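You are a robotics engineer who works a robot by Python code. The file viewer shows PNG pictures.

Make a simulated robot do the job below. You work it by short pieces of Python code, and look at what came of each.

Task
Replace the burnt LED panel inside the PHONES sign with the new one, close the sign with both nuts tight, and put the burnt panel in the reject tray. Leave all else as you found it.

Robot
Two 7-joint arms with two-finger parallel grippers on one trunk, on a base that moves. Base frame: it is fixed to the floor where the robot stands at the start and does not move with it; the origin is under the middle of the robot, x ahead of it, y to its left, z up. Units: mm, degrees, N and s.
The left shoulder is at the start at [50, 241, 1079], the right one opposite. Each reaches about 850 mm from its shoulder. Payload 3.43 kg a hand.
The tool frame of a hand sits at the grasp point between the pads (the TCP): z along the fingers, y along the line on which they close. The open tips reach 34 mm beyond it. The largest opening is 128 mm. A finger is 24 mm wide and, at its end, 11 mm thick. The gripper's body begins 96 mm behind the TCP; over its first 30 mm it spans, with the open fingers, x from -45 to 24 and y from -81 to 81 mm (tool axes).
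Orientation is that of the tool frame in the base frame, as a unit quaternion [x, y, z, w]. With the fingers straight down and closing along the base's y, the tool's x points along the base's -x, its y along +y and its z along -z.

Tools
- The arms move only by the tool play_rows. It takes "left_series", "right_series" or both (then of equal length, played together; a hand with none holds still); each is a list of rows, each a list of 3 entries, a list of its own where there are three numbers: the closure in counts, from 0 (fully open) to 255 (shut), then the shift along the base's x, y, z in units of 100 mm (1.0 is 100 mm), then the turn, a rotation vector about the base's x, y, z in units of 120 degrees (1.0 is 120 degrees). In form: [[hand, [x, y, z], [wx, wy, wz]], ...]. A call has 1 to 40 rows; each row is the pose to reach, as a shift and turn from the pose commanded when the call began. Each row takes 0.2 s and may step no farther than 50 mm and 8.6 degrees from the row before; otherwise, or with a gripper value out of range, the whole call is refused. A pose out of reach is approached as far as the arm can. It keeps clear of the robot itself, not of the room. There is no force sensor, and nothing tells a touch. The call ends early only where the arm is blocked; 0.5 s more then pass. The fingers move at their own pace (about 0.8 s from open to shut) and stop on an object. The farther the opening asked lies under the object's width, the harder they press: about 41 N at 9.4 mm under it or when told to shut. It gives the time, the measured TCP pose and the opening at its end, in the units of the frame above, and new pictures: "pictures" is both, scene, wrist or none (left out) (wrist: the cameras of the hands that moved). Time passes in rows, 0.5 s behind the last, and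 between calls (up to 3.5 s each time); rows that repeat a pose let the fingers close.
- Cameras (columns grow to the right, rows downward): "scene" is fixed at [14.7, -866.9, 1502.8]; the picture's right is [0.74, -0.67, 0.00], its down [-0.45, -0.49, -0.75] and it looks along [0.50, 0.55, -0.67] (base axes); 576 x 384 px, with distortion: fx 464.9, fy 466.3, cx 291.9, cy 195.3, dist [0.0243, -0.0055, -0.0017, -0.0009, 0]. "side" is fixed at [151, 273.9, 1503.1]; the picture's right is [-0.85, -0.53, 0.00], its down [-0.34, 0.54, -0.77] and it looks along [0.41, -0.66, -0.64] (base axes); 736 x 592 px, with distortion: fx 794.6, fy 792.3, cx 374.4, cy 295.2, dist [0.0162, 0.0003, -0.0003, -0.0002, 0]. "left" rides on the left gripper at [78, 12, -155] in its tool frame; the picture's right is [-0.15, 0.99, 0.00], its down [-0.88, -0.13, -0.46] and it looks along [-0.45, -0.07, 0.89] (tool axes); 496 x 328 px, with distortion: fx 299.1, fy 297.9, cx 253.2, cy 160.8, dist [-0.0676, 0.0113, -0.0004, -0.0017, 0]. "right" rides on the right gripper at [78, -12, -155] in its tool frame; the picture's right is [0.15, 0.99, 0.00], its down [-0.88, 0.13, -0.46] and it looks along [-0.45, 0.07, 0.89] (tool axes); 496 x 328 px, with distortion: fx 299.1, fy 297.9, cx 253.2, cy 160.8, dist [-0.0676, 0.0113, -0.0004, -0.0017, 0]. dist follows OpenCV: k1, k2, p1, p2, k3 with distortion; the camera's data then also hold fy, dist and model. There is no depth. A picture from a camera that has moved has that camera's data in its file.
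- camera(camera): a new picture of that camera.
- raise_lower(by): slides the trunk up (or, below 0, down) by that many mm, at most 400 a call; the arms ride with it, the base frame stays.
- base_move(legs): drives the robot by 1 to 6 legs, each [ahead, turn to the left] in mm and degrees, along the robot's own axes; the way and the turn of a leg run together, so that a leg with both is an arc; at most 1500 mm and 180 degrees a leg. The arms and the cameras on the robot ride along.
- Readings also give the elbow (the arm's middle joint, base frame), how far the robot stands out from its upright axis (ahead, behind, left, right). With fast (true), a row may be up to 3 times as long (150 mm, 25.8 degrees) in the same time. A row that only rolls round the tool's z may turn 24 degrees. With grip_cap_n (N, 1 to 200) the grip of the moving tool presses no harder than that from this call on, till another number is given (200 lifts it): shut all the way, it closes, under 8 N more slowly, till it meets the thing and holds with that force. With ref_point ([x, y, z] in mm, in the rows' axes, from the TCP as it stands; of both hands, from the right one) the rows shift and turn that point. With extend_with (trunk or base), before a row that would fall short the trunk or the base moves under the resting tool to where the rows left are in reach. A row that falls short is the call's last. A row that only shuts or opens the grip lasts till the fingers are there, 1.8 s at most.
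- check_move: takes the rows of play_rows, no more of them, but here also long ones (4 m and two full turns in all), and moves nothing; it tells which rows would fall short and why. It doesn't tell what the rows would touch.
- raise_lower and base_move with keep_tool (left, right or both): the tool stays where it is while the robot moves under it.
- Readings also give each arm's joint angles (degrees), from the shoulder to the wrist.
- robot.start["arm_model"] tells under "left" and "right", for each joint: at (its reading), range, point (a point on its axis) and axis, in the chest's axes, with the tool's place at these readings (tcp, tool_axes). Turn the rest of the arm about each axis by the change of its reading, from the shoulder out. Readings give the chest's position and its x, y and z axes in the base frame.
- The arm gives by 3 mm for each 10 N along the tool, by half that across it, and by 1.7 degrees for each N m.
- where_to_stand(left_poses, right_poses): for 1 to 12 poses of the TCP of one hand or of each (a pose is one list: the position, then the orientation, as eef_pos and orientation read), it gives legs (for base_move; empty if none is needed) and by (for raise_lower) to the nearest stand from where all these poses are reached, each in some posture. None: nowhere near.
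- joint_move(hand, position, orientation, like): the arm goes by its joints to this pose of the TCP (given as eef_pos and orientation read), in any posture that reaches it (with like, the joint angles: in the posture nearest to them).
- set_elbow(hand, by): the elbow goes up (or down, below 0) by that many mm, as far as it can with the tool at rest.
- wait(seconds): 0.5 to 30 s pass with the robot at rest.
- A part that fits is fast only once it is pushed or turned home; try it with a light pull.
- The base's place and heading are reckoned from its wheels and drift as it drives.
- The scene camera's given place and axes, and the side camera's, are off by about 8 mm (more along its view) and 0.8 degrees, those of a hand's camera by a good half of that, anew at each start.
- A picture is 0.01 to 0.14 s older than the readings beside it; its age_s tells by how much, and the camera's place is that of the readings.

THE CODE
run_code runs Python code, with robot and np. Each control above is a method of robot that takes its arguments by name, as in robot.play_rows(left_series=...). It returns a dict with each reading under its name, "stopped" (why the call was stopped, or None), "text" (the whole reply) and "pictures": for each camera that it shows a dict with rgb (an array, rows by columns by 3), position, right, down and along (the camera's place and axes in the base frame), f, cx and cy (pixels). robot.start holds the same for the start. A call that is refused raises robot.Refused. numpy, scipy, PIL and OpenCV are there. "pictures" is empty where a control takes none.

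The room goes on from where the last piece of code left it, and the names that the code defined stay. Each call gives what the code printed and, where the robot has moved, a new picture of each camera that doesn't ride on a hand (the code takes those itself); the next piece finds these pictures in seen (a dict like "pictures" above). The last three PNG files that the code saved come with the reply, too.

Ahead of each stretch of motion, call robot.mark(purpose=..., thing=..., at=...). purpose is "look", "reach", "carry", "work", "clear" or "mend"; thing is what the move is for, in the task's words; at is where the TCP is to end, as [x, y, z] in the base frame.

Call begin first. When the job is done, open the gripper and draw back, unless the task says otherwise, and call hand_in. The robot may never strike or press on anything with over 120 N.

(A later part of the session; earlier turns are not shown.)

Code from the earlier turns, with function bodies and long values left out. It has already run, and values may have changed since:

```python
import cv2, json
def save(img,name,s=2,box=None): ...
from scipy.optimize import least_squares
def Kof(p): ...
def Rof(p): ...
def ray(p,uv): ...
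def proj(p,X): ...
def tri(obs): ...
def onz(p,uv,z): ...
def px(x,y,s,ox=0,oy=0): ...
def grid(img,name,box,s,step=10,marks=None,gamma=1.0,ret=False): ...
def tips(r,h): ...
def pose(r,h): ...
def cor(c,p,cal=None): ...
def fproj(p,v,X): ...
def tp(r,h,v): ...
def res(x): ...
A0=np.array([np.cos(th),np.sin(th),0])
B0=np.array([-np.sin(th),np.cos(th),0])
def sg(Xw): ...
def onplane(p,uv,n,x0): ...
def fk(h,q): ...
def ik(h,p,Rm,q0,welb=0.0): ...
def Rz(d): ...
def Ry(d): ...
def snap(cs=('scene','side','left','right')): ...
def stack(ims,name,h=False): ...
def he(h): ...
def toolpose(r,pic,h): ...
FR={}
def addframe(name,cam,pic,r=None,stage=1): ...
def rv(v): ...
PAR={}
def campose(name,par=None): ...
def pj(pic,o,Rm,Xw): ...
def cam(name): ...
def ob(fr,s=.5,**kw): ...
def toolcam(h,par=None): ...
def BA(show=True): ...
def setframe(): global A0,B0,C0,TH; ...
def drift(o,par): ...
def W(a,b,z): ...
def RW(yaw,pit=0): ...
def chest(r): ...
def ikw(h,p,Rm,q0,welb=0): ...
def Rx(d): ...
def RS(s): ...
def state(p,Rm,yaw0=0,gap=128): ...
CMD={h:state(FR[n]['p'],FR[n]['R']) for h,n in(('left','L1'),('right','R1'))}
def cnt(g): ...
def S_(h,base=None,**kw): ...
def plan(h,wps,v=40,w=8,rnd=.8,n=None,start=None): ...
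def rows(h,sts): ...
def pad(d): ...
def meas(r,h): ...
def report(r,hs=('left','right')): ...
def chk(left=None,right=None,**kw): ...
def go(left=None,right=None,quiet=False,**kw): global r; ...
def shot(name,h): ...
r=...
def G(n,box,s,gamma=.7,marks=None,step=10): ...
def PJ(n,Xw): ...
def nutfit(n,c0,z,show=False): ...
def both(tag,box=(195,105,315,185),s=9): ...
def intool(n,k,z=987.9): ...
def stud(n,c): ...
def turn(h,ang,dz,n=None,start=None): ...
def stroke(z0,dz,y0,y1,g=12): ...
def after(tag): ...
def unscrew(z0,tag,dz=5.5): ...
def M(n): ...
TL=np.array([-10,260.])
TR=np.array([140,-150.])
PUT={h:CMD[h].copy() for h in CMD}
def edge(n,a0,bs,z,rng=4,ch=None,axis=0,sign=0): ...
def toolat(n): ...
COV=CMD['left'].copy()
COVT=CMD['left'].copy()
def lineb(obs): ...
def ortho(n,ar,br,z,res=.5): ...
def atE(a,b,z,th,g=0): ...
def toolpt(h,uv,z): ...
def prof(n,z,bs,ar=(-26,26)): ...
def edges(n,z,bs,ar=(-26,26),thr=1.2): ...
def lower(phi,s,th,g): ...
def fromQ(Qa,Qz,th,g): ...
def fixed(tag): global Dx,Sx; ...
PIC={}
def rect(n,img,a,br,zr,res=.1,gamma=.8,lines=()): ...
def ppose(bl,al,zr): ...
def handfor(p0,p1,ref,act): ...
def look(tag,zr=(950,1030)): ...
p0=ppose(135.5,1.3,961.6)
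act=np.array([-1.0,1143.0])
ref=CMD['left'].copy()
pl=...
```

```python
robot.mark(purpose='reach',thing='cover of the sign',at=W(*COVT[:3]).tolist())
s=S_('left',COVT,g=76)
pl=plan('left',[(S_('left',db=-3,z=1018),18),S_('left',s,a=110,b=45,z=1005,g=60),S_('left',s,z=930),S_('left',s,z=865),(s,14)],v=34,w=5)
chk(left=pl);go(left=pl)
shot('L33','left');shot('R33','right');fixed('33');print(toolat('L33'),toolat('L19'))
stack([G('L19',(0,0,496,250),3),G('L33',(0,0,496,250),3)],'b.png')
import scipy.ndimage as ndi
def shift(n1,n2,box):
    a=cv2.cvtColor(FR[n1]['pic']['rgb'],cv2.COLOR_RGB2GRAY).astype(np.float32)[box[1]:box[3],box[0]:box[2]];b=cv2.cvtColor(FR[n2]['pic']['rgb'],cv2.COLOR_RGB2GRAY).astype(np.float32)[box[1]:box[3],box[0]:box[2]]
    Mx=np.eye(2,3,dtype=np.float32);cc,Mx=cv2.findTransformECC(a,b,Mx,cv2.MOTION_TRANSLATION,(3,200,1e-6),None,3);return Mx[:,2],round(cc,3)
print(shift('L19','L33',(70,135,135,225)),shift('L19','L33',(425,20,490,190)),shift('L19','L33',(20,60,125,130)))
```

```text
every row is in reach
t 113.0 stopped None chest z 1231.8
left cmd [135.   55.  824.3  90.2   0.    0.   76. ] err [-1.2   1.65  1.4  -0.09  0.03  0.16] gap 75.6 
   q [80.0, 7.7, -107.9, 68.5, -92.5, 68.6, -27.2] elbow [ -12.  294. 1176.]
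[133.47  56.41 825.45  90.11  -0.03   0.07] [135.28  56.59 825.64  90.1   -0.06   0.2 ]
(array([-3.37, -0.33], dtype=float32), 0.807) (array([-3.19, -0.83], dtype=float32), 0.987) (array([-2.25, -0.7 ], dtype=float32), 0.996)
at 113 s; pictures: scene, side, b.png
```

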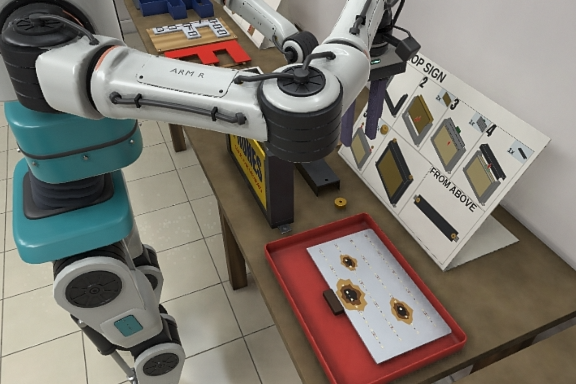

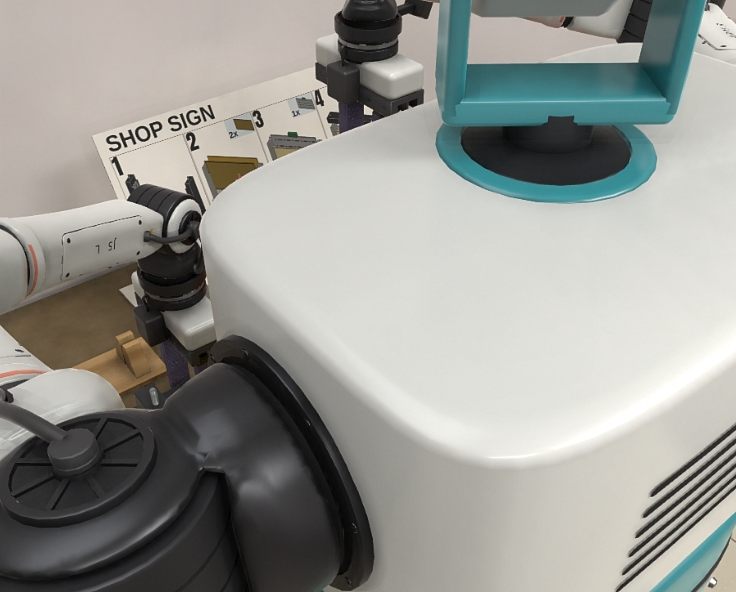

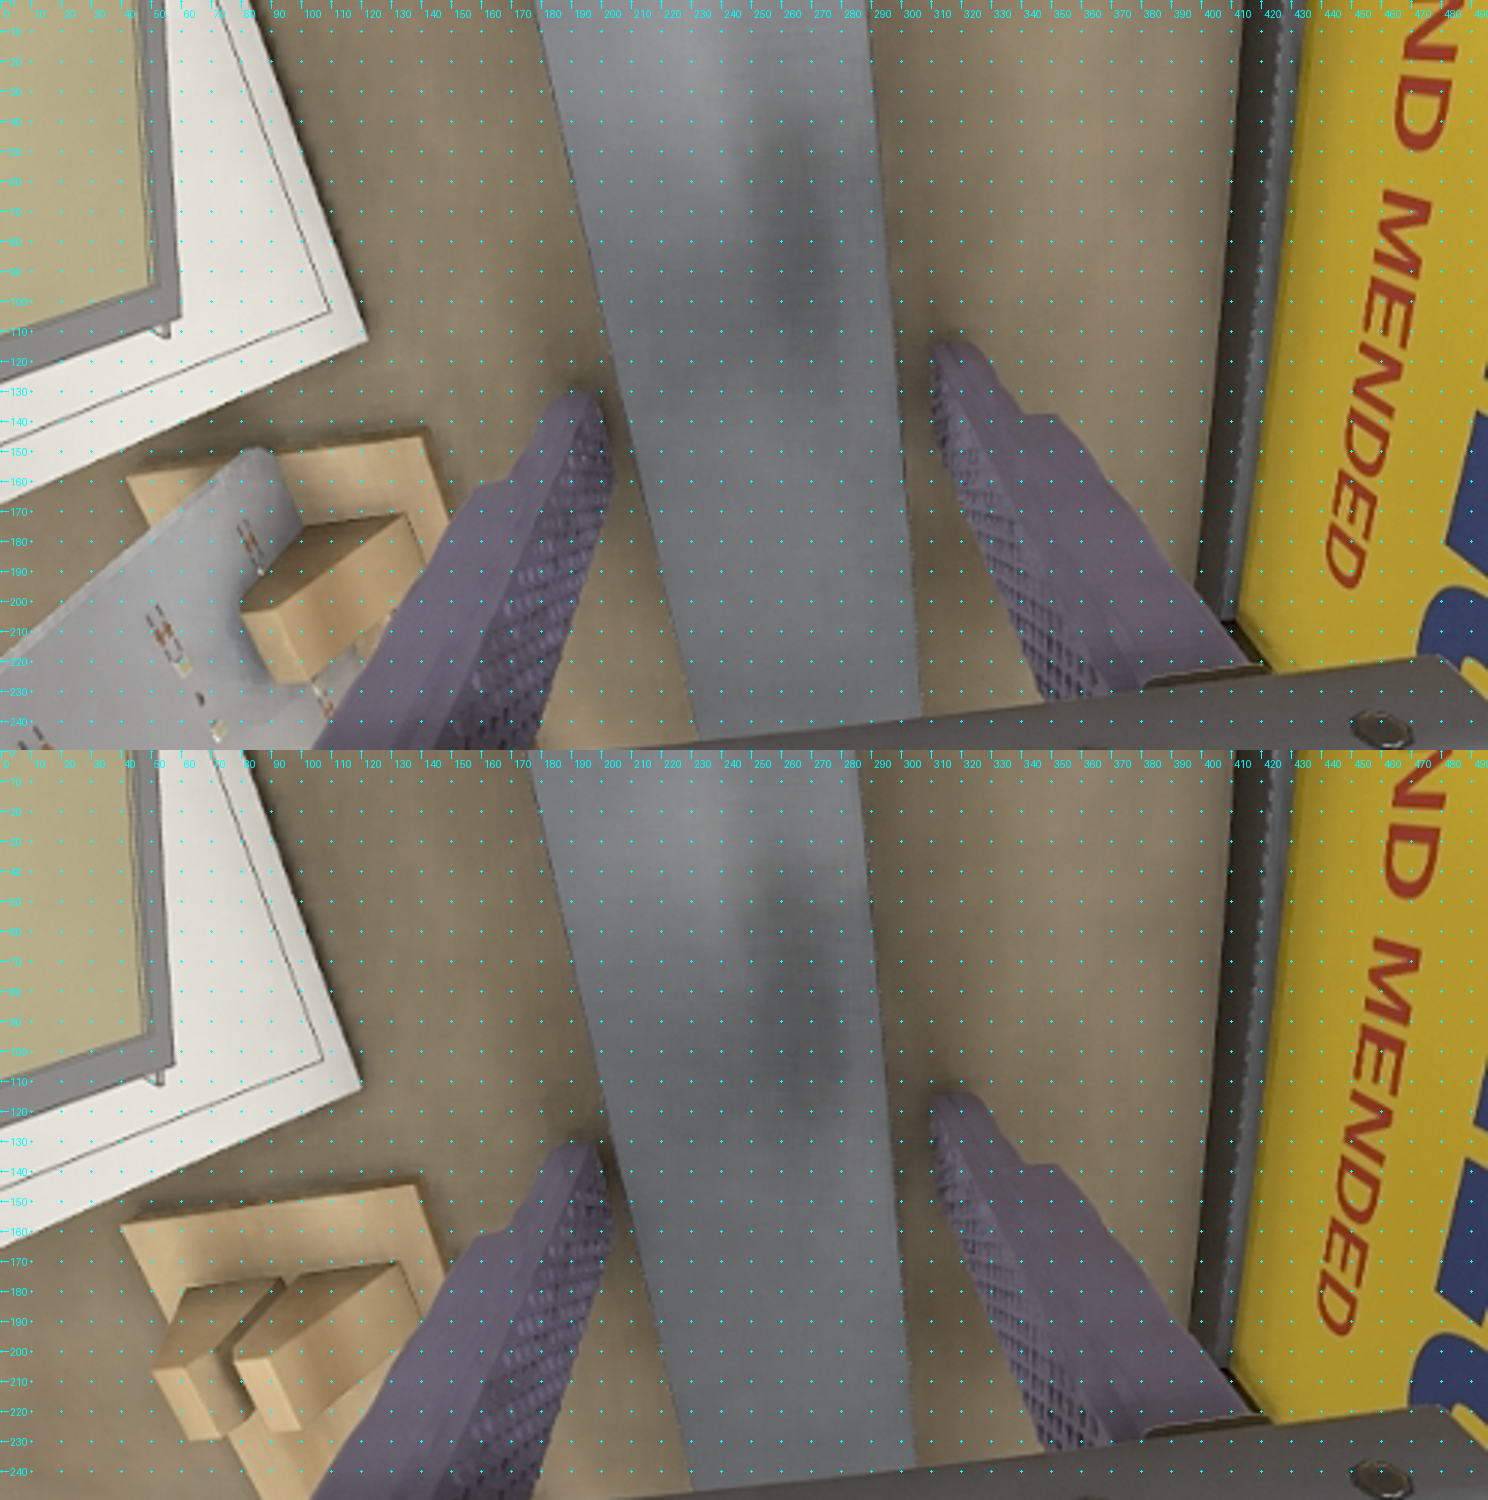

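```python
s=S_('left',da=1.5,db=-.3,g=66)
go(left=[s,S_('left',s,g=46)])
shot('L34','left');print(toolat('L34'))
robot.mark(purpose='carry',thing='cover of the sign',at=W(*COV[:3]).tolist())
if 55<r['left_finger_gap']<59:
    s=S_('left',COV,z=1050)
    go(left=plan('left',[(S_('left',dz=25),14),S_('left',z=1052),S_('left',s,z=1052),(S_('left',s,z=1020),12)],v=32))
    shot('L35','left');shot('R35','right');fixed('35');print(toolat('L35'))
    stack([G('R35',(340,170,470,280),8),grid(Dx,'',(110,330,210,440),8,gamma=.7,ret=True)],'a.png',h=True)
    stack([G('L16',(100,0,400,250),3),G('L35',(100,0,400,250),3)],'b.png',h=True)
```

```text
t 114.4 stopped None chest z 1231.9
left cmd [136.5  54.7 824.3  90.2   0.    0.   46. ] err [-0.51 -0.87  3.6  -0.09  0.03  0.16] gap 57.2 
   q [80.1, 7.4, -107.7, 67.8, -92.3, 68.9, -27.7] elbow [ -12.  291. 1171.]
[135.6   54.14 827.39  90.12  -0.02   0.05]
t 118.0 stopped None chest z 1231.8
left cmd [   0.2   -0.5 1020.    90.2    0.     0.    46. ] err [ 0.43 -0.1   0.6  -0.09  0.03  0.16] gap 57.2 
   q [101.1, 8.5, -96.5, 101.2, -80.1, 83.3, 1.4] elbow [ -11.  298. 1290.]
[  -0.19   -0.1  1020.64   90.13    0.06    0.07]
at 118 s; pictures: scene, side, a.png, b.png
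```

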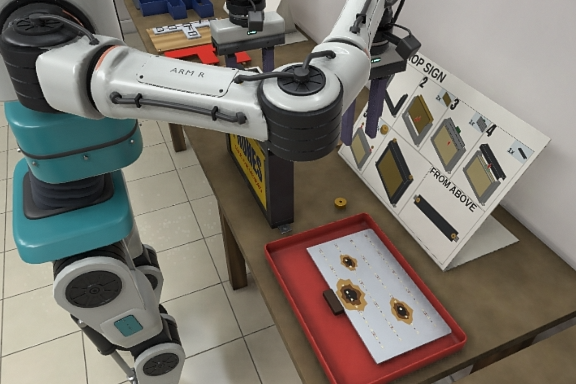

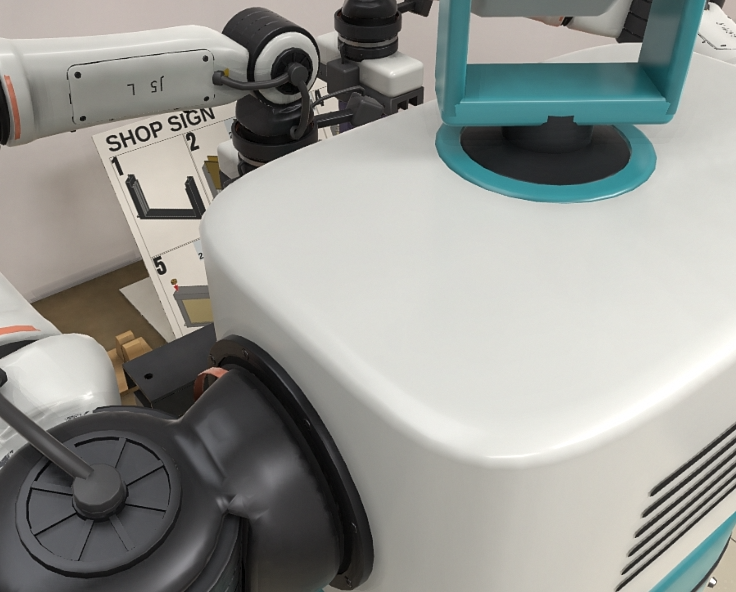

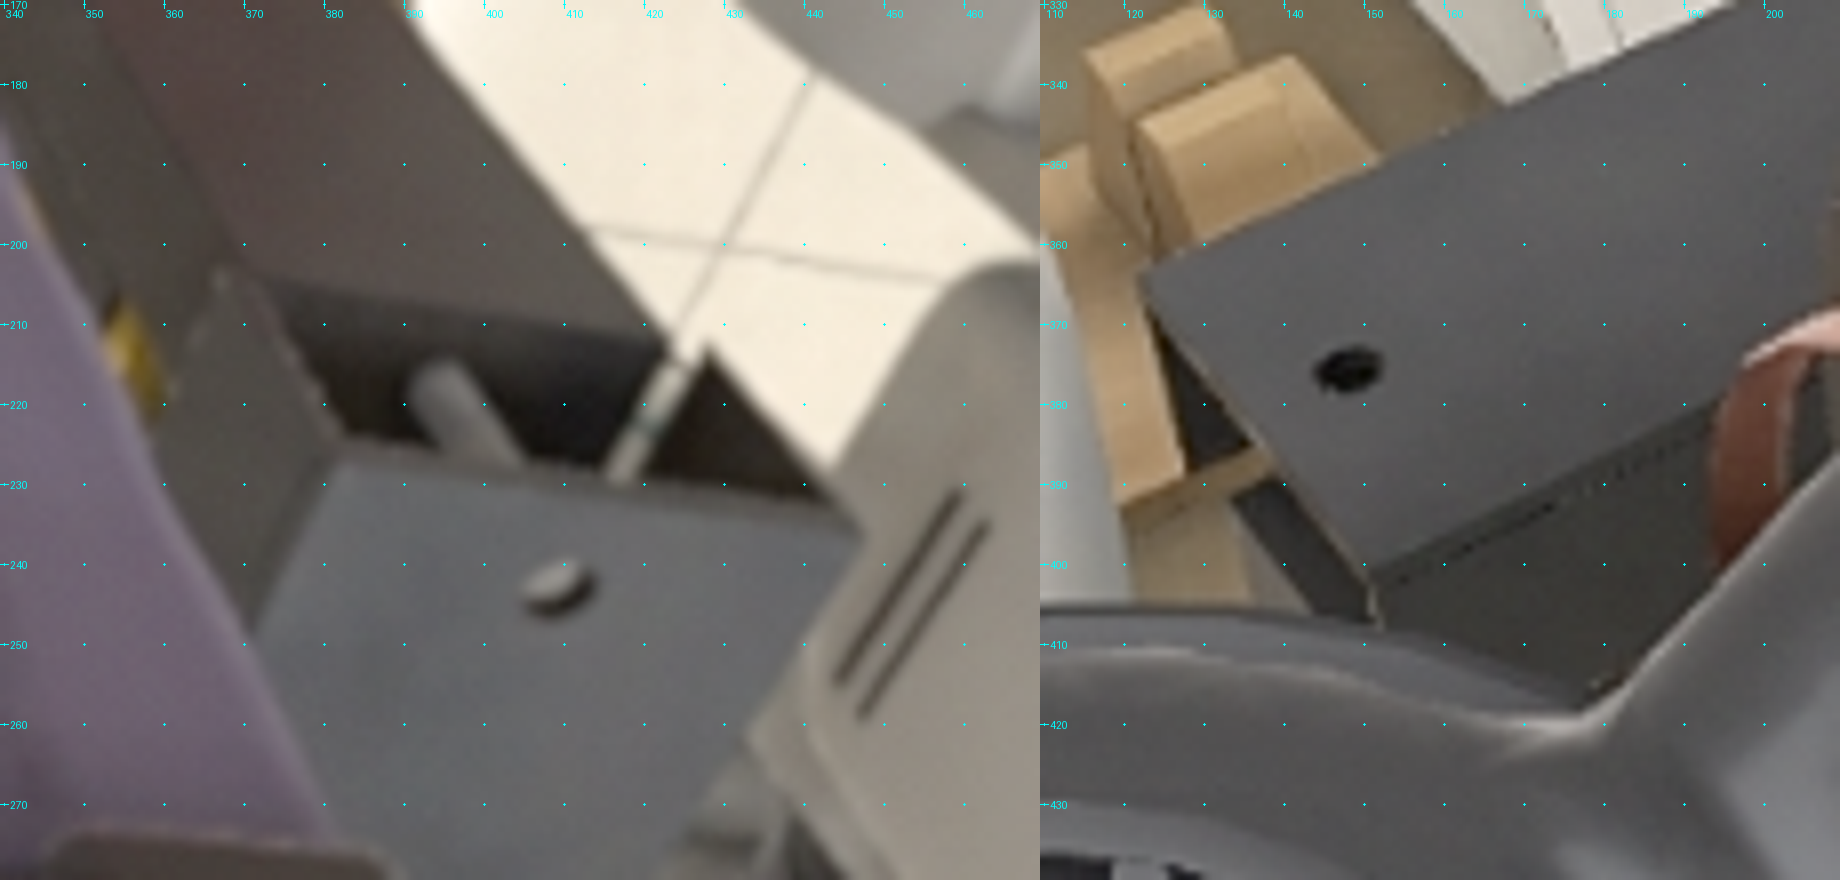

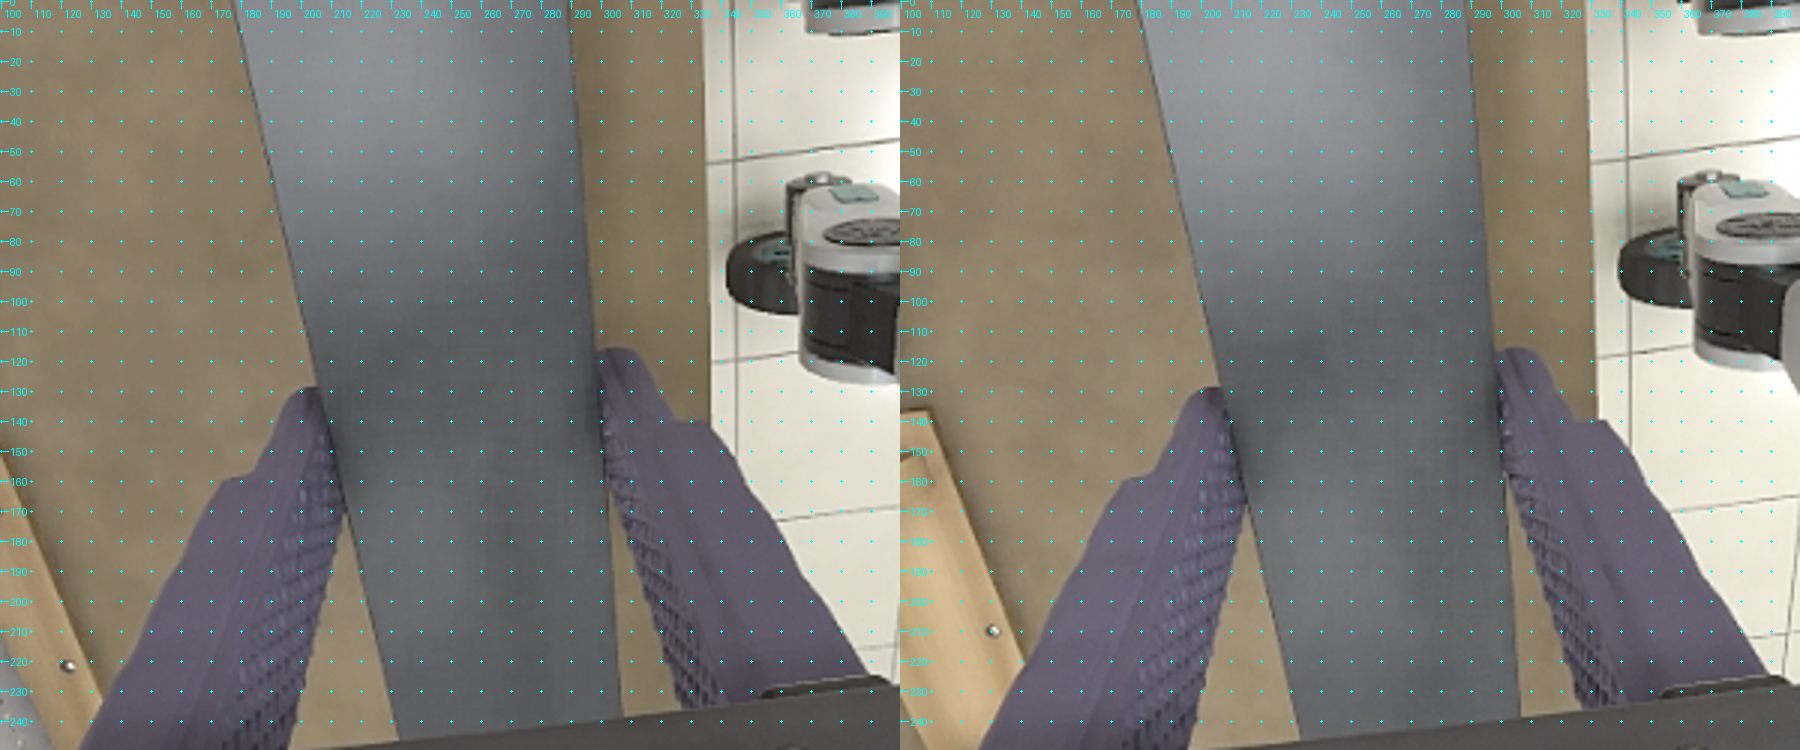

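```python
print(shift('R27','R35',(315,105,365,150)),shift('R27','R35',(385,160,415,200)),shift('R27','R35',(225,100,265,135)))
FR['R35']['p'],FR['R35']['R']=FR['R27']['p'],FR['R27']['R'];PAR['n_R35']=PAR['n_R27']
sL_,sR_=sg(PAR['nutL']),sg(PAR['nutR']);mid=(sL_+sR_)/2;yaw0=np.degrees(np.arctan2(-(sL_-sR_)[0],(sL_-sR_)[1]));half=np.linalg.norm((sL_-sR_)[:2])/2;print(mid,yaw0,half)
def coverfit(obs,dR_=(0,0)):
    def pt(x,la,lb,lz=0):
        v=Rz(yaw0+x[3])@Rx(x[4])@np.array([la,lb,lz]);return W(mid[0]+x[0]+v[0],mid[1]+x[1]+v[1],x[2]+v[2])
    def f(x): return np.r_[np.concatenate([(PJ(n,pt(x,*l))+(np.array(dR_) if n[0]=='R' else 0)-uv)/s for n,l,uv,s in obs]),x[4]/.15,x[3]/.12]
    s=least_squares(f,[0,0,1005,0,0]);return s.x,np.round(s.fun,1),np.sqrt(np.diag(np.linalg.inv(s.jac.T@s.jac)))
d=shift('R27','R35',(315,105,365,150))[0]
print(coverfit([('D',(0,half),(147.8,375.7),.3),('R35',(0,-half),(409.3,242.8),.4),('D',(28.5,157),(121.6,363.5),.8),('D',(-28.5,157),(150.4,401.5),.8),('R35',(28.5,-157),(382.2,227),.8),('R35',(-28.5,-157),(447.5,236.7),.8)],d))
print('as lifted',sg(onz(cam('D'),(142.3,350),1050.3-15.8)),sL_)
print('stud in D',sg(onz(cam('D'),(152.2,388.8),987)),'stud in R',sg(onz(cam('R27'),(401.8,229.8),987)))
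```

```text
(array([ 0.16, -0.08], dtype=float32), 0.989) (array([ 0.1, -0.2], dtype=float32), 0.995) (array([ 0.08, -0.23], dtype=float32), 0.994)
[ -0.54   0.64 989.96] 0.21170095019808569 144.97595443964713
(array([   1.45,    0.45, 1002.84,   -0.15,    0.1 ]), array([ 1.2,  0.4, -0.7,  1.3, -0.6,  0.5, -0.2, -1. , -0.5, -0.2,  0.4, -0.7,  0.7, -1.2]), array([0.4 , 0.25, 0.3 , 0.09, 0.14]))
as lifted [  -0.08  146.03 1034.5 ] [ -1.08 145.61 989.96]
stud in D [  0.14 145.44 987.  ] stud in R [   0.31 -144.78  987.  ]
at 118 s; pictures: none, as the robot has not moved
```

```python
for n in('L33','L34'): print(n,shift('L18',n,(425,20,490,190)),shift('L18',n,(20,60,125,130)),shift('L18',n,(105,140,140,175)))
def ctr(n,box,dark=True):
    g=cv2.cvtColor(n,cv2.COLOR_RGB2GRAY).astype(float)[box[1]:box[3],box[0]:box[2]];w=np.clip(np.median(g)-g-6,0,None);yy,xx=np.mgrid[box[1]:box[3],box[0]:box[2]]
    return np.array([(w*xx).sum(),(w*yy).sum()])/w.sum()
print(ctr(Dx,(139,368,157,384)))
# shift of the hand between the two grips, from table-level and sign features
f=FR['L18']
for X_ in(W(25,40,830),W(226,20,785),W(228,62,786)):
    u0=PJ('L18',X_);print(u0,[np.round(PJ('L18',X_-dv)-u0,2) for dv in(A0,B0,np.array([0,0,1.]))])
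stack([ortho('R35',(-40,40),(-170,-110),1003,.1)],'a.png')
```

```text
L33 (array([-3.31, -0.57], dtype=float32), 0.975) (array([-1.85, -0.51], dtype=float32), 0.998) (array([-2.52, -0.16], dtype=float32), 0.954)
L34 (array([-2.23, -0.55], dtype=float32), 0.957) (array([ 2.81, -0.57], dtype=float32), 0.99) (array([ 0.38, -0.62], dtype=float32), 0.944)
[148.1  375.87]
[450.08 114.05] [array([ 1.77, -0.21]), array([ 0.28, -1.73]), array([-1.04, -0.58])]
[116.38 103.42] [array([ 1.37, -0.21]), array([-0.48, -1.4 ]), array([ 0.59, -0.42])]
[132.22 158.33] [array([ 1.27, -0.16]), array([-0.43, -1.18]), array([ 0.47, -0.6 ])]
at 118 s; pictures: a.png
```

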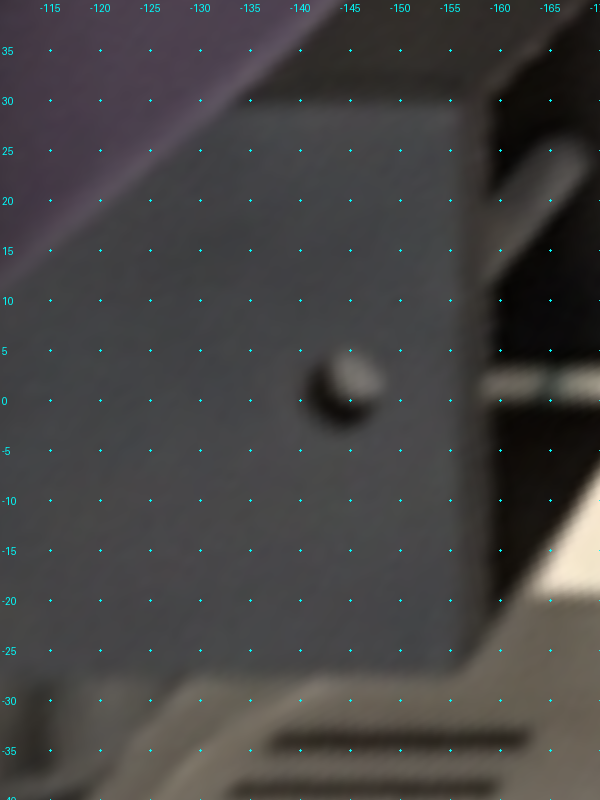

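```python
s=S_('left',da=-.7,db=-.6,dyaw=.08)
go(left=[s,S_('left',s,dz=-3),S_('left',s,dz=-7),S_('left',s,dz=-11),S_('left',s,dz=-14),S_('left',s,dz=-17),S_('left',s,dz=-20)])
shot('L36','left');shot('R36','right');fixed('36');print(toolat('L36'))
stack([G('R36',(340,170,470,280),8),grid(Dx,'',(110,330,210,440),8,gamma=.7,ret=True)],'a.png',h=True)
```

```text
t 119.7 stopped None chest z 1231.8
left cmd [  -0.5    -1.1  1000.     90.28    0.      0.     46.  ] err [-0.23  1.61  1.2  -0.17  0.03  0.16] gap 57.2 
   q [99.2, 8.4, -98.3, 101.7, -82.4, 81.6, 2.0] elbow [  -8.  298. 1279.]
[  -1.03    1.22 1001.03   90.19    0.04    0.13]
at 120 s; pictures: scene, side, a.png
```

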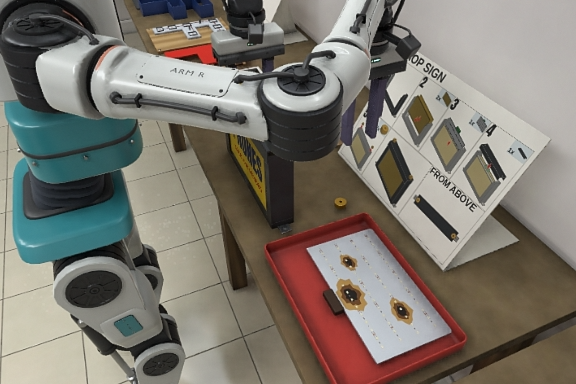

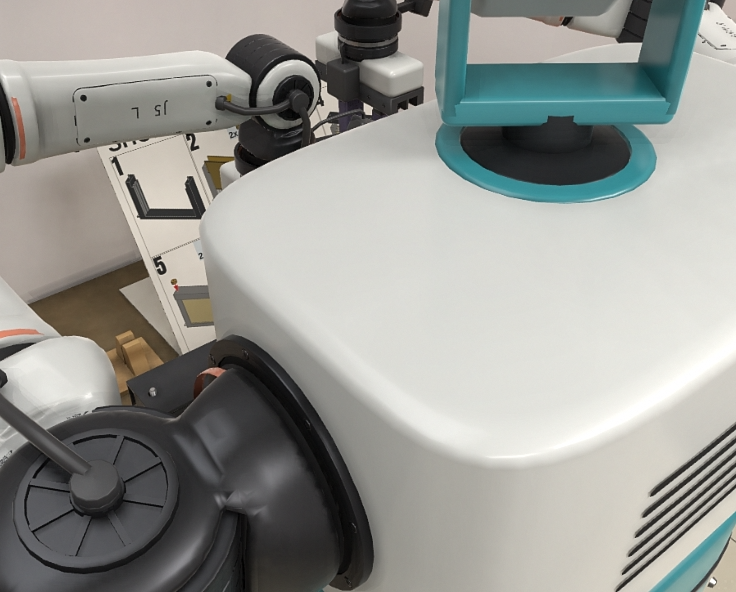

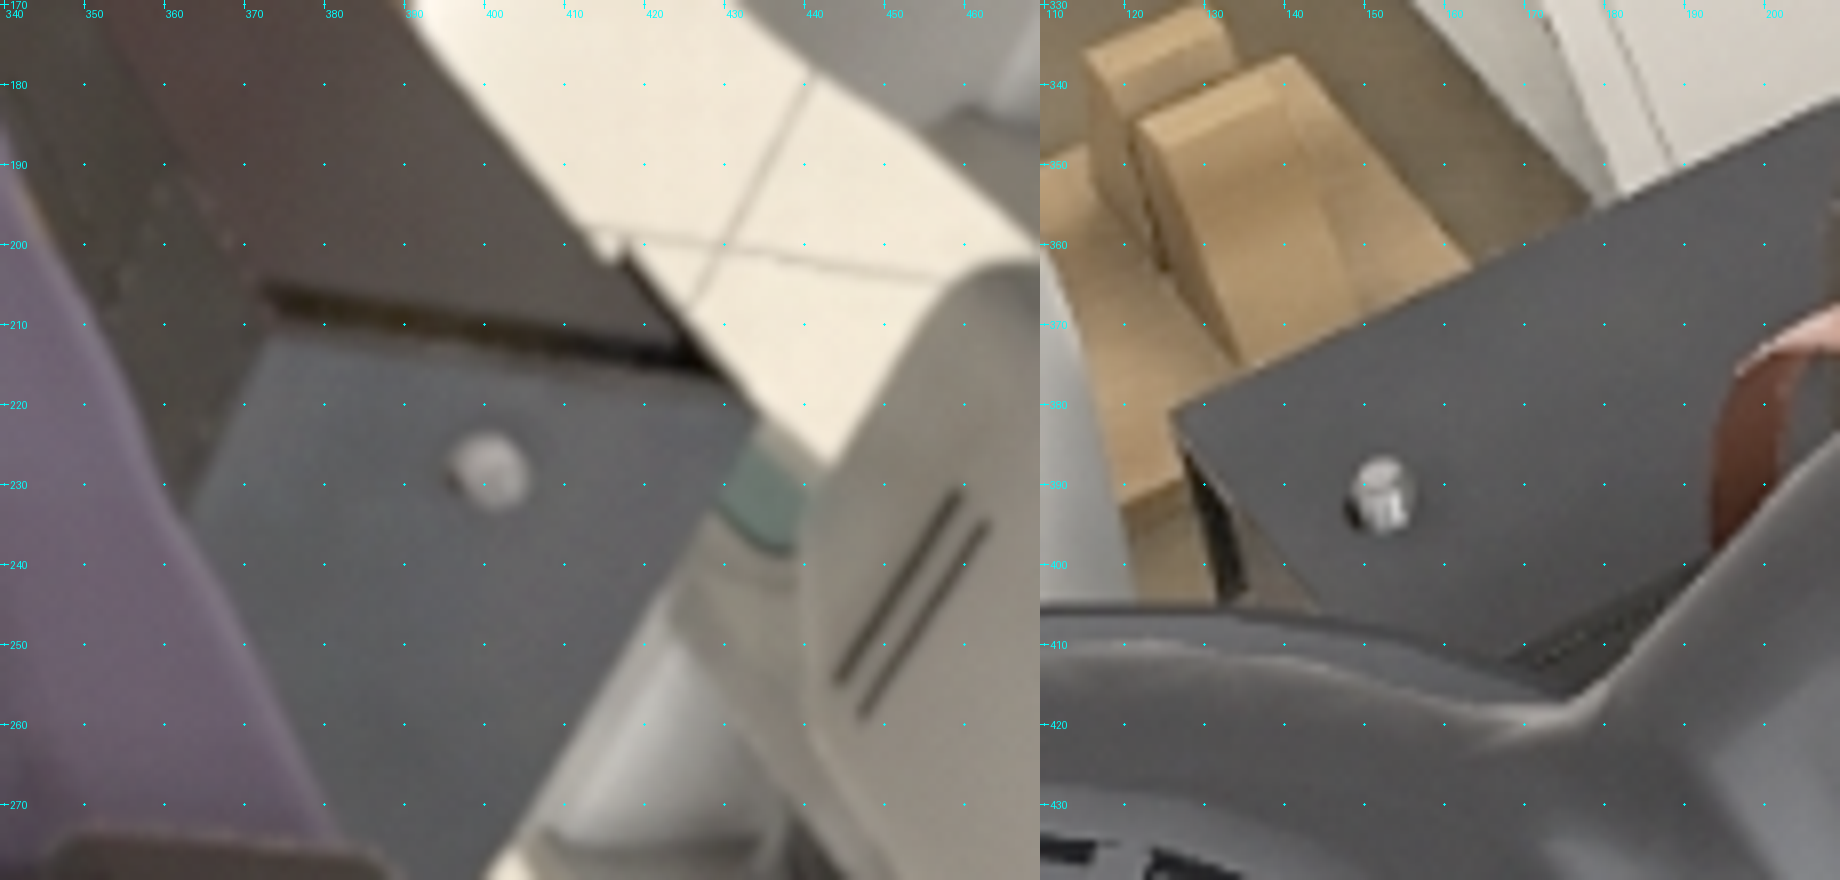

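```python
s=S_('left',db=-.4)
go(left=[S_('left',s,z=996),S_('left',s,z=992),S_('left',s,z=989.5)])
print(toolat('L36'))
robot.mark(purpose='clear',thing='cover of the sign',at=W(*CMD['left'][:3]).tolist())
go(left=[S_('left',g=76)])
shot('R37','right');fixed('37')
stack([G('R37',(340,170,470,280),8),grid(Dx,'',(110,330,210,440),8,gamma=.7,ret=True)],'a.png',h=True)
```

```text
t 120.6 stopped None chest z 1231.9
left cmd [ -0.5   -1.5  989.5   90.28   0.     0.    46.  ] err [-0.53 -0.97  2.1  -0.17  0.03  0.16] gap 57.2 
   q [98.3, 8.1, -99.0, 101.5, -83.4, 80.8, 2.3] elbow [ -11.  295. 1275.]
[  -1.03    1.22 1001.03   90.19    0.04    0.13]
t 121.4 stopped None chest z 1231.8
left cmd [ -0.5   -1.5  989.5   90.28   0.     0.    76.  ] err [-0.16 -0.52  1.7  -0.17  0.03  0.16] gap 75.1 
   q [98.2, 8.0, -99.1, 101.6, -83.5, 80.7, 2.3] elbow [ -11.  295. 1275.]
at 121 s; pictures: scene, side, a.png
```

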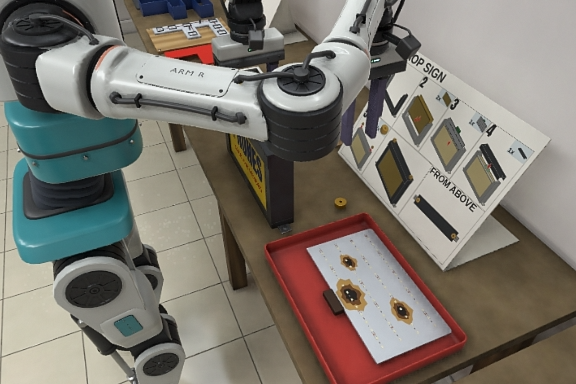

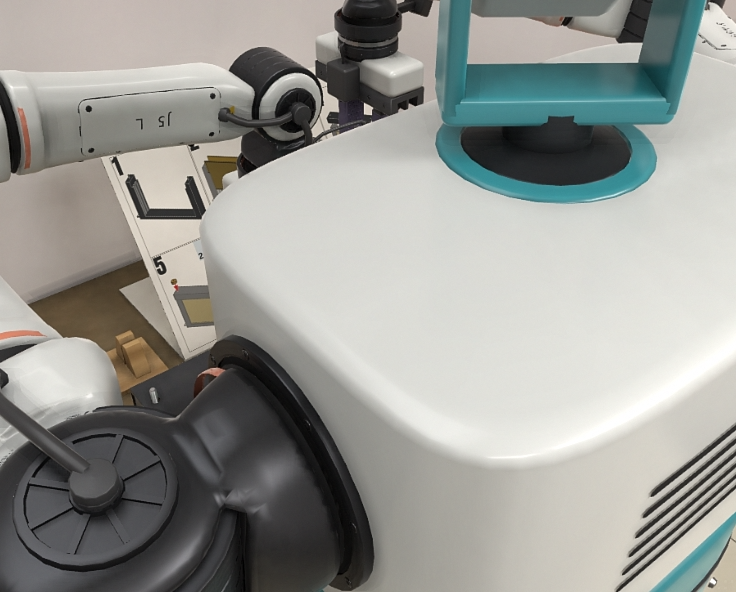

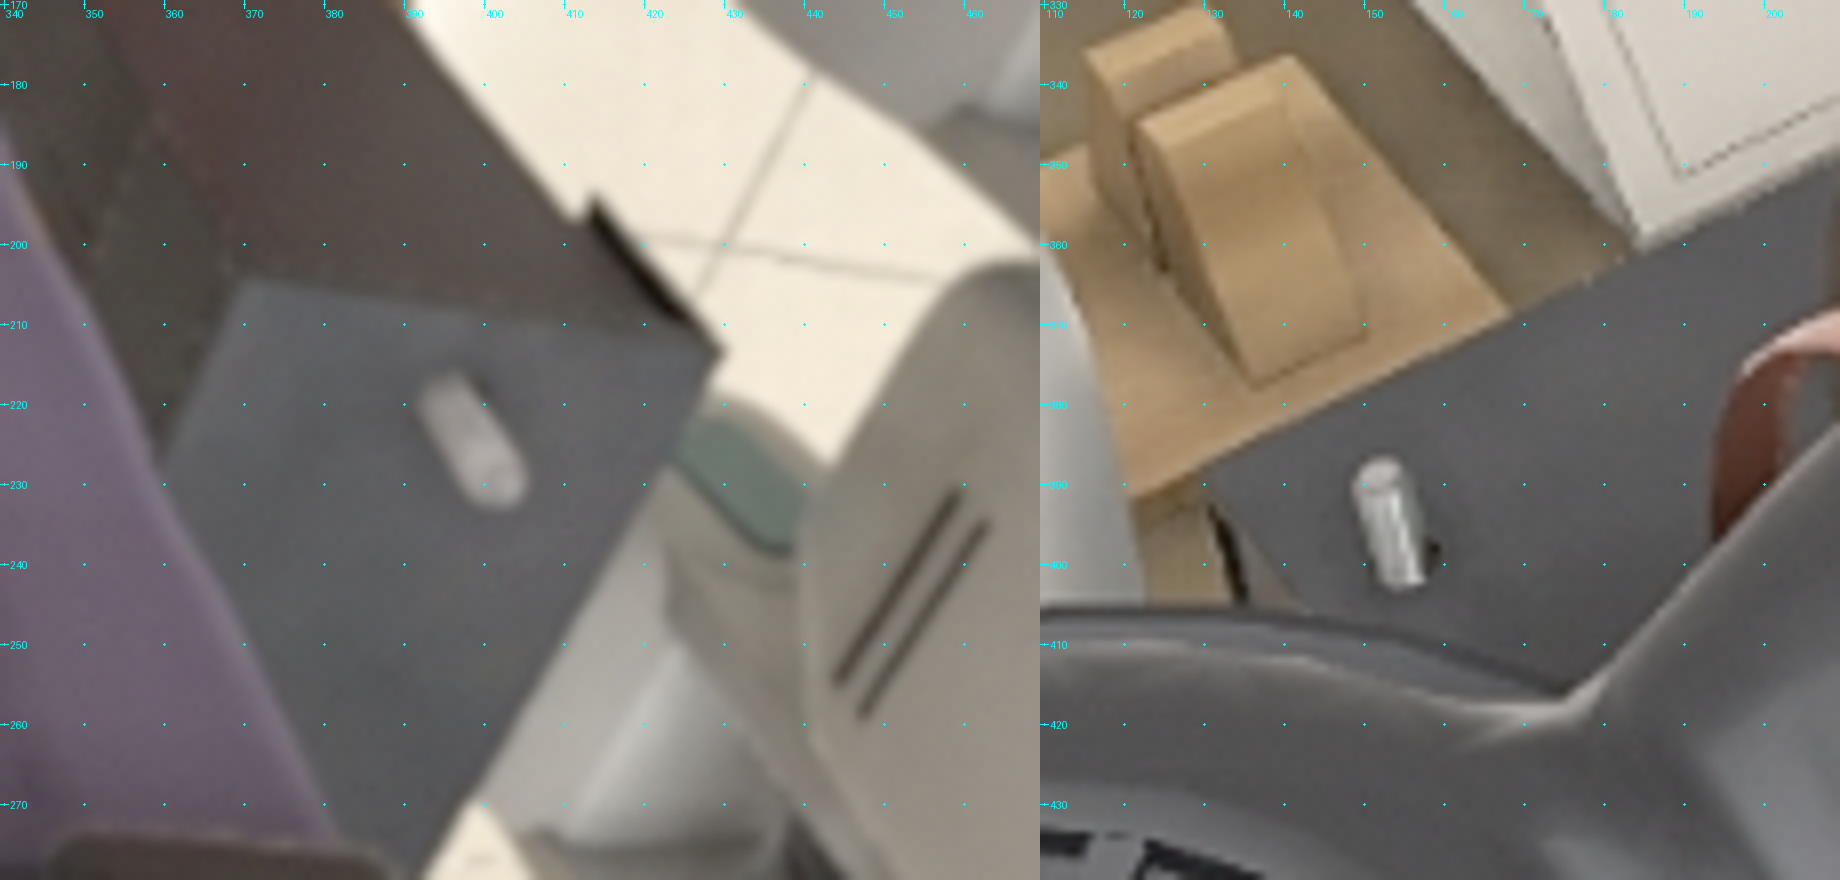

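```python
sl=S_('left',PUT['left'],g=40,z=816);sr=S_('right',PUT['right'],g=40,z=816)
pl=plan('left',[(S_('left',z=1035),20),S_('left',a=-3,b=120,z=1050,yaw=140,g=55),S_('left',sl,b=255,z=1030,yaw=200),S_('left',sl,z=915,yaw=252),S_('left',sl,z=850),(sl,12)],v=34,w=8.4)
pr=plan('right',[S_('right',sr,z=930),S_('right',sr,z=850),(sr,12)],v=22);pr=np.vstack([[CMD['right']]*(len(pl)-len(pr)),pr]);print(len(pl))
chk(left=pl,right=pr)
robot.mark(purpose='reach',thing='both nuts',at=W(*sr[:3]).tolist())
go(left=pl,right=pr)
both('38',(200,105,310,175),7)
for n,k in(('L38',TL),('R38',TR)):
    nf=nutfit(n,k,794.4);print(n,nf,toolat(n),toolpt(FR[n]['cam'],nf['uv'],21.3))
for n,uv in(('left',(254.8,144.5)),('right',(257.1,154.2))): print('as unscrewed',toolpt(n,uv,21),toolpt(n,uv,20))
```

```text
28
every row is in reach
t 127.7 stopped None chest z 1231.5
left cmd [-10.  260.  816.  260.5   0.    0.   40. ] err [-0.87  1.22  1.5  -0.34 -0.09 -0.07] gap 40.2 
   q [86.1, 50.7, -122.1, 116.9, -110.0, 60.4, 152.3] elbow [-108.  502. 1207.]
right cmd [ 140. -150.  816.   92.    0.    0.   40.] err [-0.41 -1.51 -1.    0.08 -0.06  0.09] gap 40.9 
   q [67.7, 32.4, -89.1, 80.1, 73.0, -75.9, -42.1] elbow [ -62. -358. 1129.]
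L38 {'c': array([ -9.74, 263.77]), 'r': np.float64(12.83), 'vertex': np.float64(6.1), 'amp': np.float64(0.16), 'uv': array([255.72, 141.47])} [-10.91 261.17 816.71 260.13  -0.06  -0.03] [ 3.2   0.73 21.3 ]
R38 {'c': array([ 139.17, -150.61]), 'r': np.float64(12.95), 'vertex': np.float64(18.4), 'amp': np.float64(0.15), 'uv': array([257.47, 154.85])} [ 139.12 -151.03  815.14   92.01   -0.06    0.06] [-0.66  0.01 21.3 ]
as unscrewed [ 1.27 -0.14 21.  ] [ 1.71 -0.09 20.  ]
as unscrewed [-0.1  -0.31 21.  ] [ 0.38 -0.41 20.  ]
at 128 s; pictures: scene, side, c.png
```

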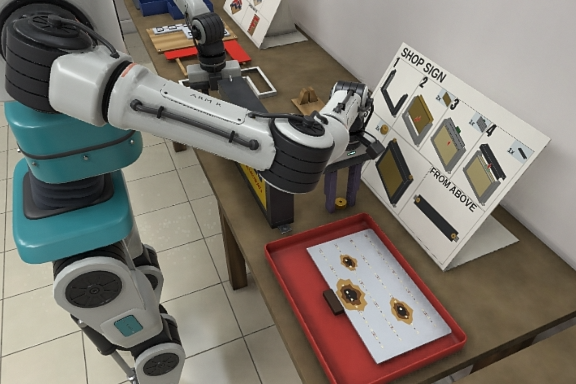

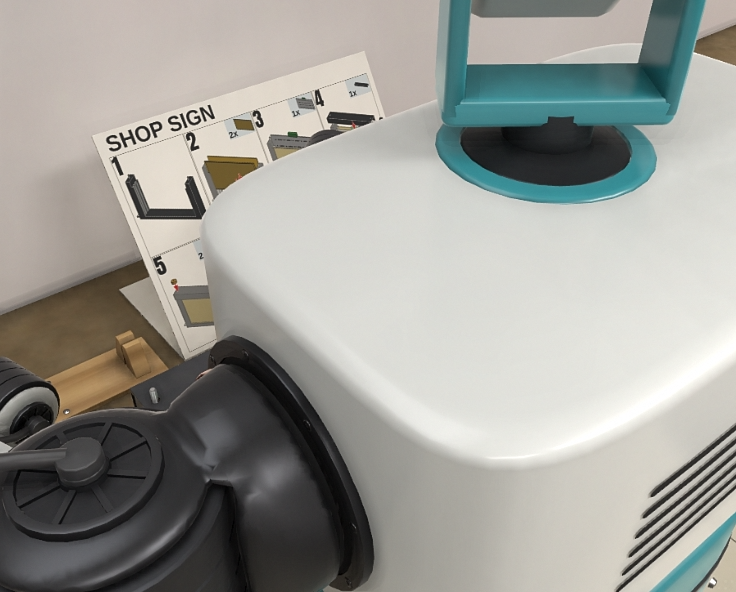

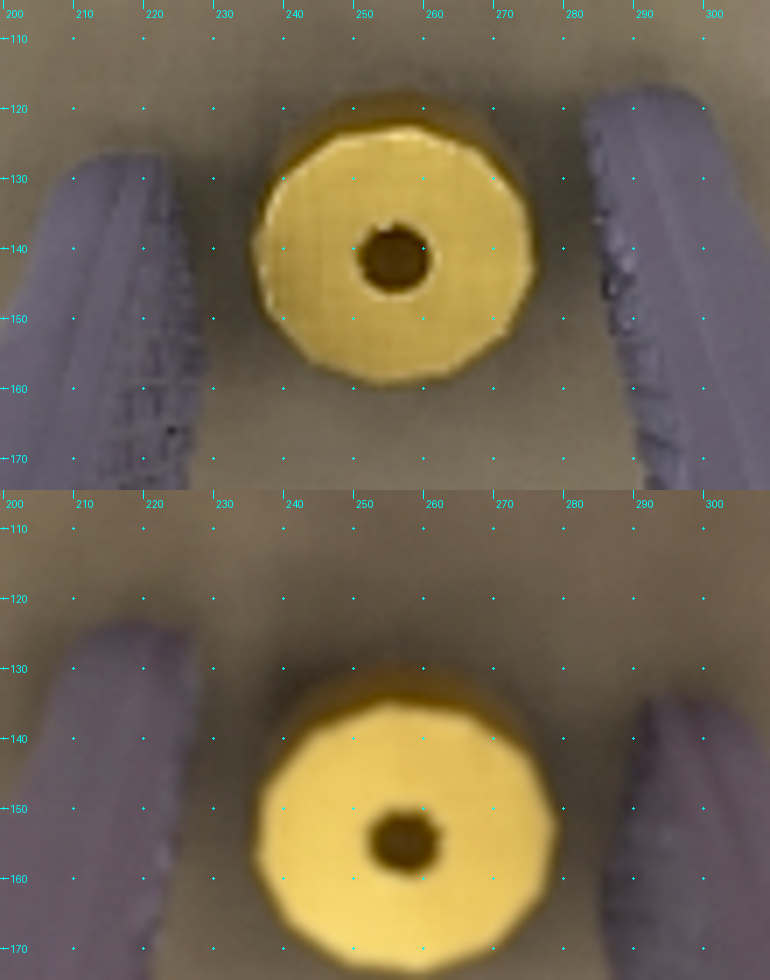

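```python
sl=S_('left',da=1.0,db=2.3,dz=-.5,g=33);sr=S_('right',g=33)
go(left=[sl,S_('left',sl,g=12)],right=[sr,S_('right',sr,g=12)])
both('39',(200,105,310,175),7)
for n,k in(('L39',TL),('R39',TR)):
    nf=nutfit(n,k,794.4);print(n,nf,toolat(n),toolpt(FR[n]['cam'],nf['uv'],21.3))
for n in('L12','R12','L13','R13','L14','R14','L5','R5'):
    nf=nutfit(n,sg(FR[n]['p'])[:2],FR[n]['p'][2]-21);print(n,nf['uv'],nf['r'])
for n in('L39','R39'):
    nf=nutfit(n,sg(FR[n]['p'])[:2],FR[n]['p'][2]-21);print(n,nf['uv'],nf['r'])
```

```text
t 128.6 stopped None chest z 1231.5
left cmd [ -9.  262.3 815.5 260.5   0.    0.   12. ] err [-0.56  0.89  0.8  -0.34  0.   -0.  ] gap 25.1 
   q [86.1, 51.0, -122.2, 116.5, -109.9, 60.2, 151.6] elbow [-110.  503. 1208.]
right cmd [ 140. -150.  816.   92.    0.    0.   12.] err [-0.65 -0.85  0.2   0.08 -0.06  0.09] gap 25.3 
   q [67.8, 32.4, -89.0, 80.3, 73.1, -76.0, -42.1] elbow [ -61. -360. 1130.]
L39 {'c': array([-10.57, 262.86]), 'r': np.float64(12.76), 'vertex': np.float64(6.2), 'amp': np.float64(0.16), 'uv': array([255.26, 146.11])} [-10.55 262.91 815.7  260.19  -0.02  -0.01] [-0.05 -0.01 21.3 ]
R39 {'c': array([ 139.65, -150.22]), 'r': np.float64(12.9), 'vertex': np.float64(17.6), 'amp': np.float64(0.13), 'uv': array([257.56, 153.91])} [ 139.66 -150.61  816.45   92.01   -0.09    0.08] [-0.   -0.04 21.3 ]
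L12 [254.8 144.5] 12.87
R12 [257.13 154.2 ] 13.06
L13 [254.95 144.41] 12.85
R13 [257.81 154.48] 12.97
L14 [255.02 143.7 ] 12.86
R14 [257.86 153.03] 12.92
L5 [255.2 146.5] 12.83
R5 [257.72 153.34] 12.94
L39 [255.26 146.11] 12.73
R39 [257.54 153.92] 12.82
at 129 s; pictures: scene, side, c.png
```

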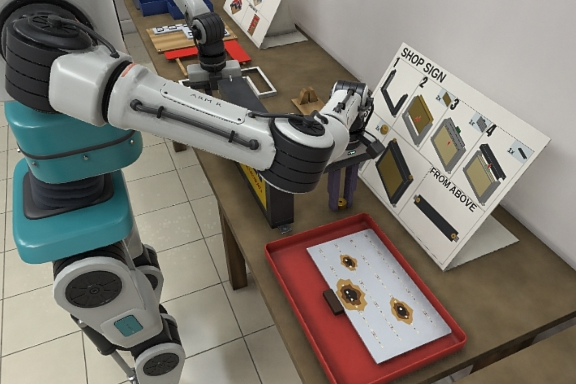

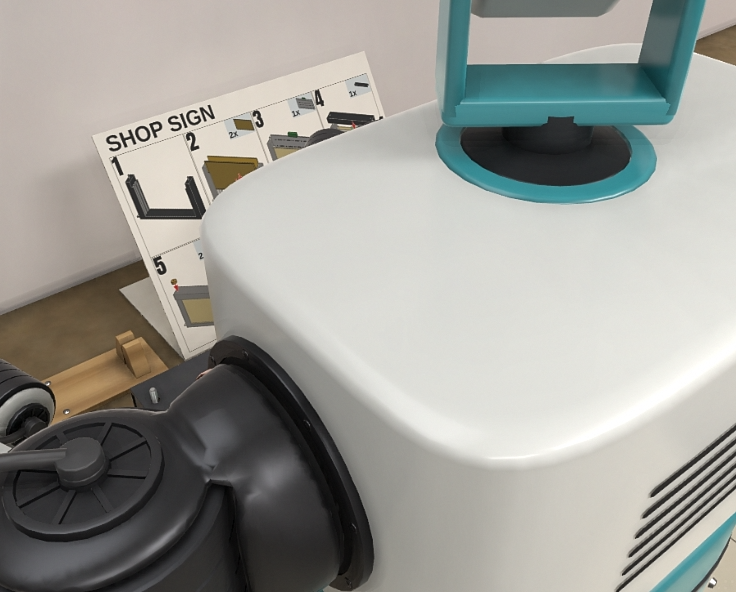

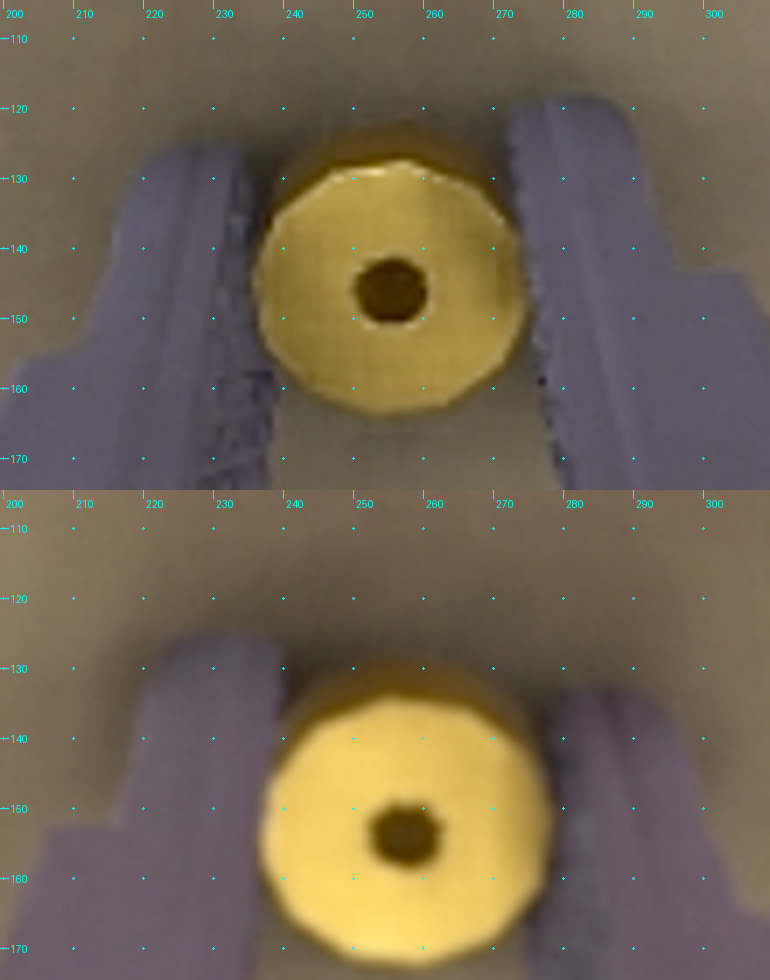

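```python
sl=S_('left',a=-0.7,b=144.4,z=1072,yaw=260.5);sr=S_('right',a=0.2,b=-144.3,z=1072,yaw=242)
pr=plan('right',[(S_('right',z=850),16),S_('right',z=1040,yaw=165),S_('right',sr,a=60,z=1075,yaw=215),sr],v=32,w=8.4)
pl=plan('left',[(S_('left',z=850),16),S_('left',b=255,z=1050),S_('left',sl,b=200,z=1075),sl],v=20);print(len(pl),len(pr))
chk(left=pl,right=pr)
robot.mark(purpose='carry',thing='both nuts (onto the studs)',at=W(0.2,-144.3,1015).tolist())
go(left=pl,right=pr)
both('40',(200,75,310,175),8);print(toolat('L40'),toolat('R40'))
```

```text
20 22
every row is in reach
t 133.5 stopped None chest z 1231.2
left cmd [  -0.7  144.4 1072.   260.5    0.     0.    12. ] err [ 1.11  1.05  2.9  -0.34 -0.09 -0.07] gap 25.1 
   q [114.1, 35.7, -101.2, 118.1, -71.3, 83.8, 159.6] elbow [ -76.  437. 1336.]
right cmd [   0.2 -144.3 1072.   242.     0.     0.    12. ] err [-0.01  1.25 -0.3   0.1   0.08  0.09] gap 25.3 
   q [91.1, 46.7, -75.8, 121.8, 98.8, -102.3, -165.8] elbow [ -89. -424. 1241.]
[  -1.26  145.34 1073.42  260.2    -0.04   -0.05] [   0.84 -143.67 1071.95  242.07    0.09    0.1 ]
at 133 s; pictures: scene, side, c.png
```

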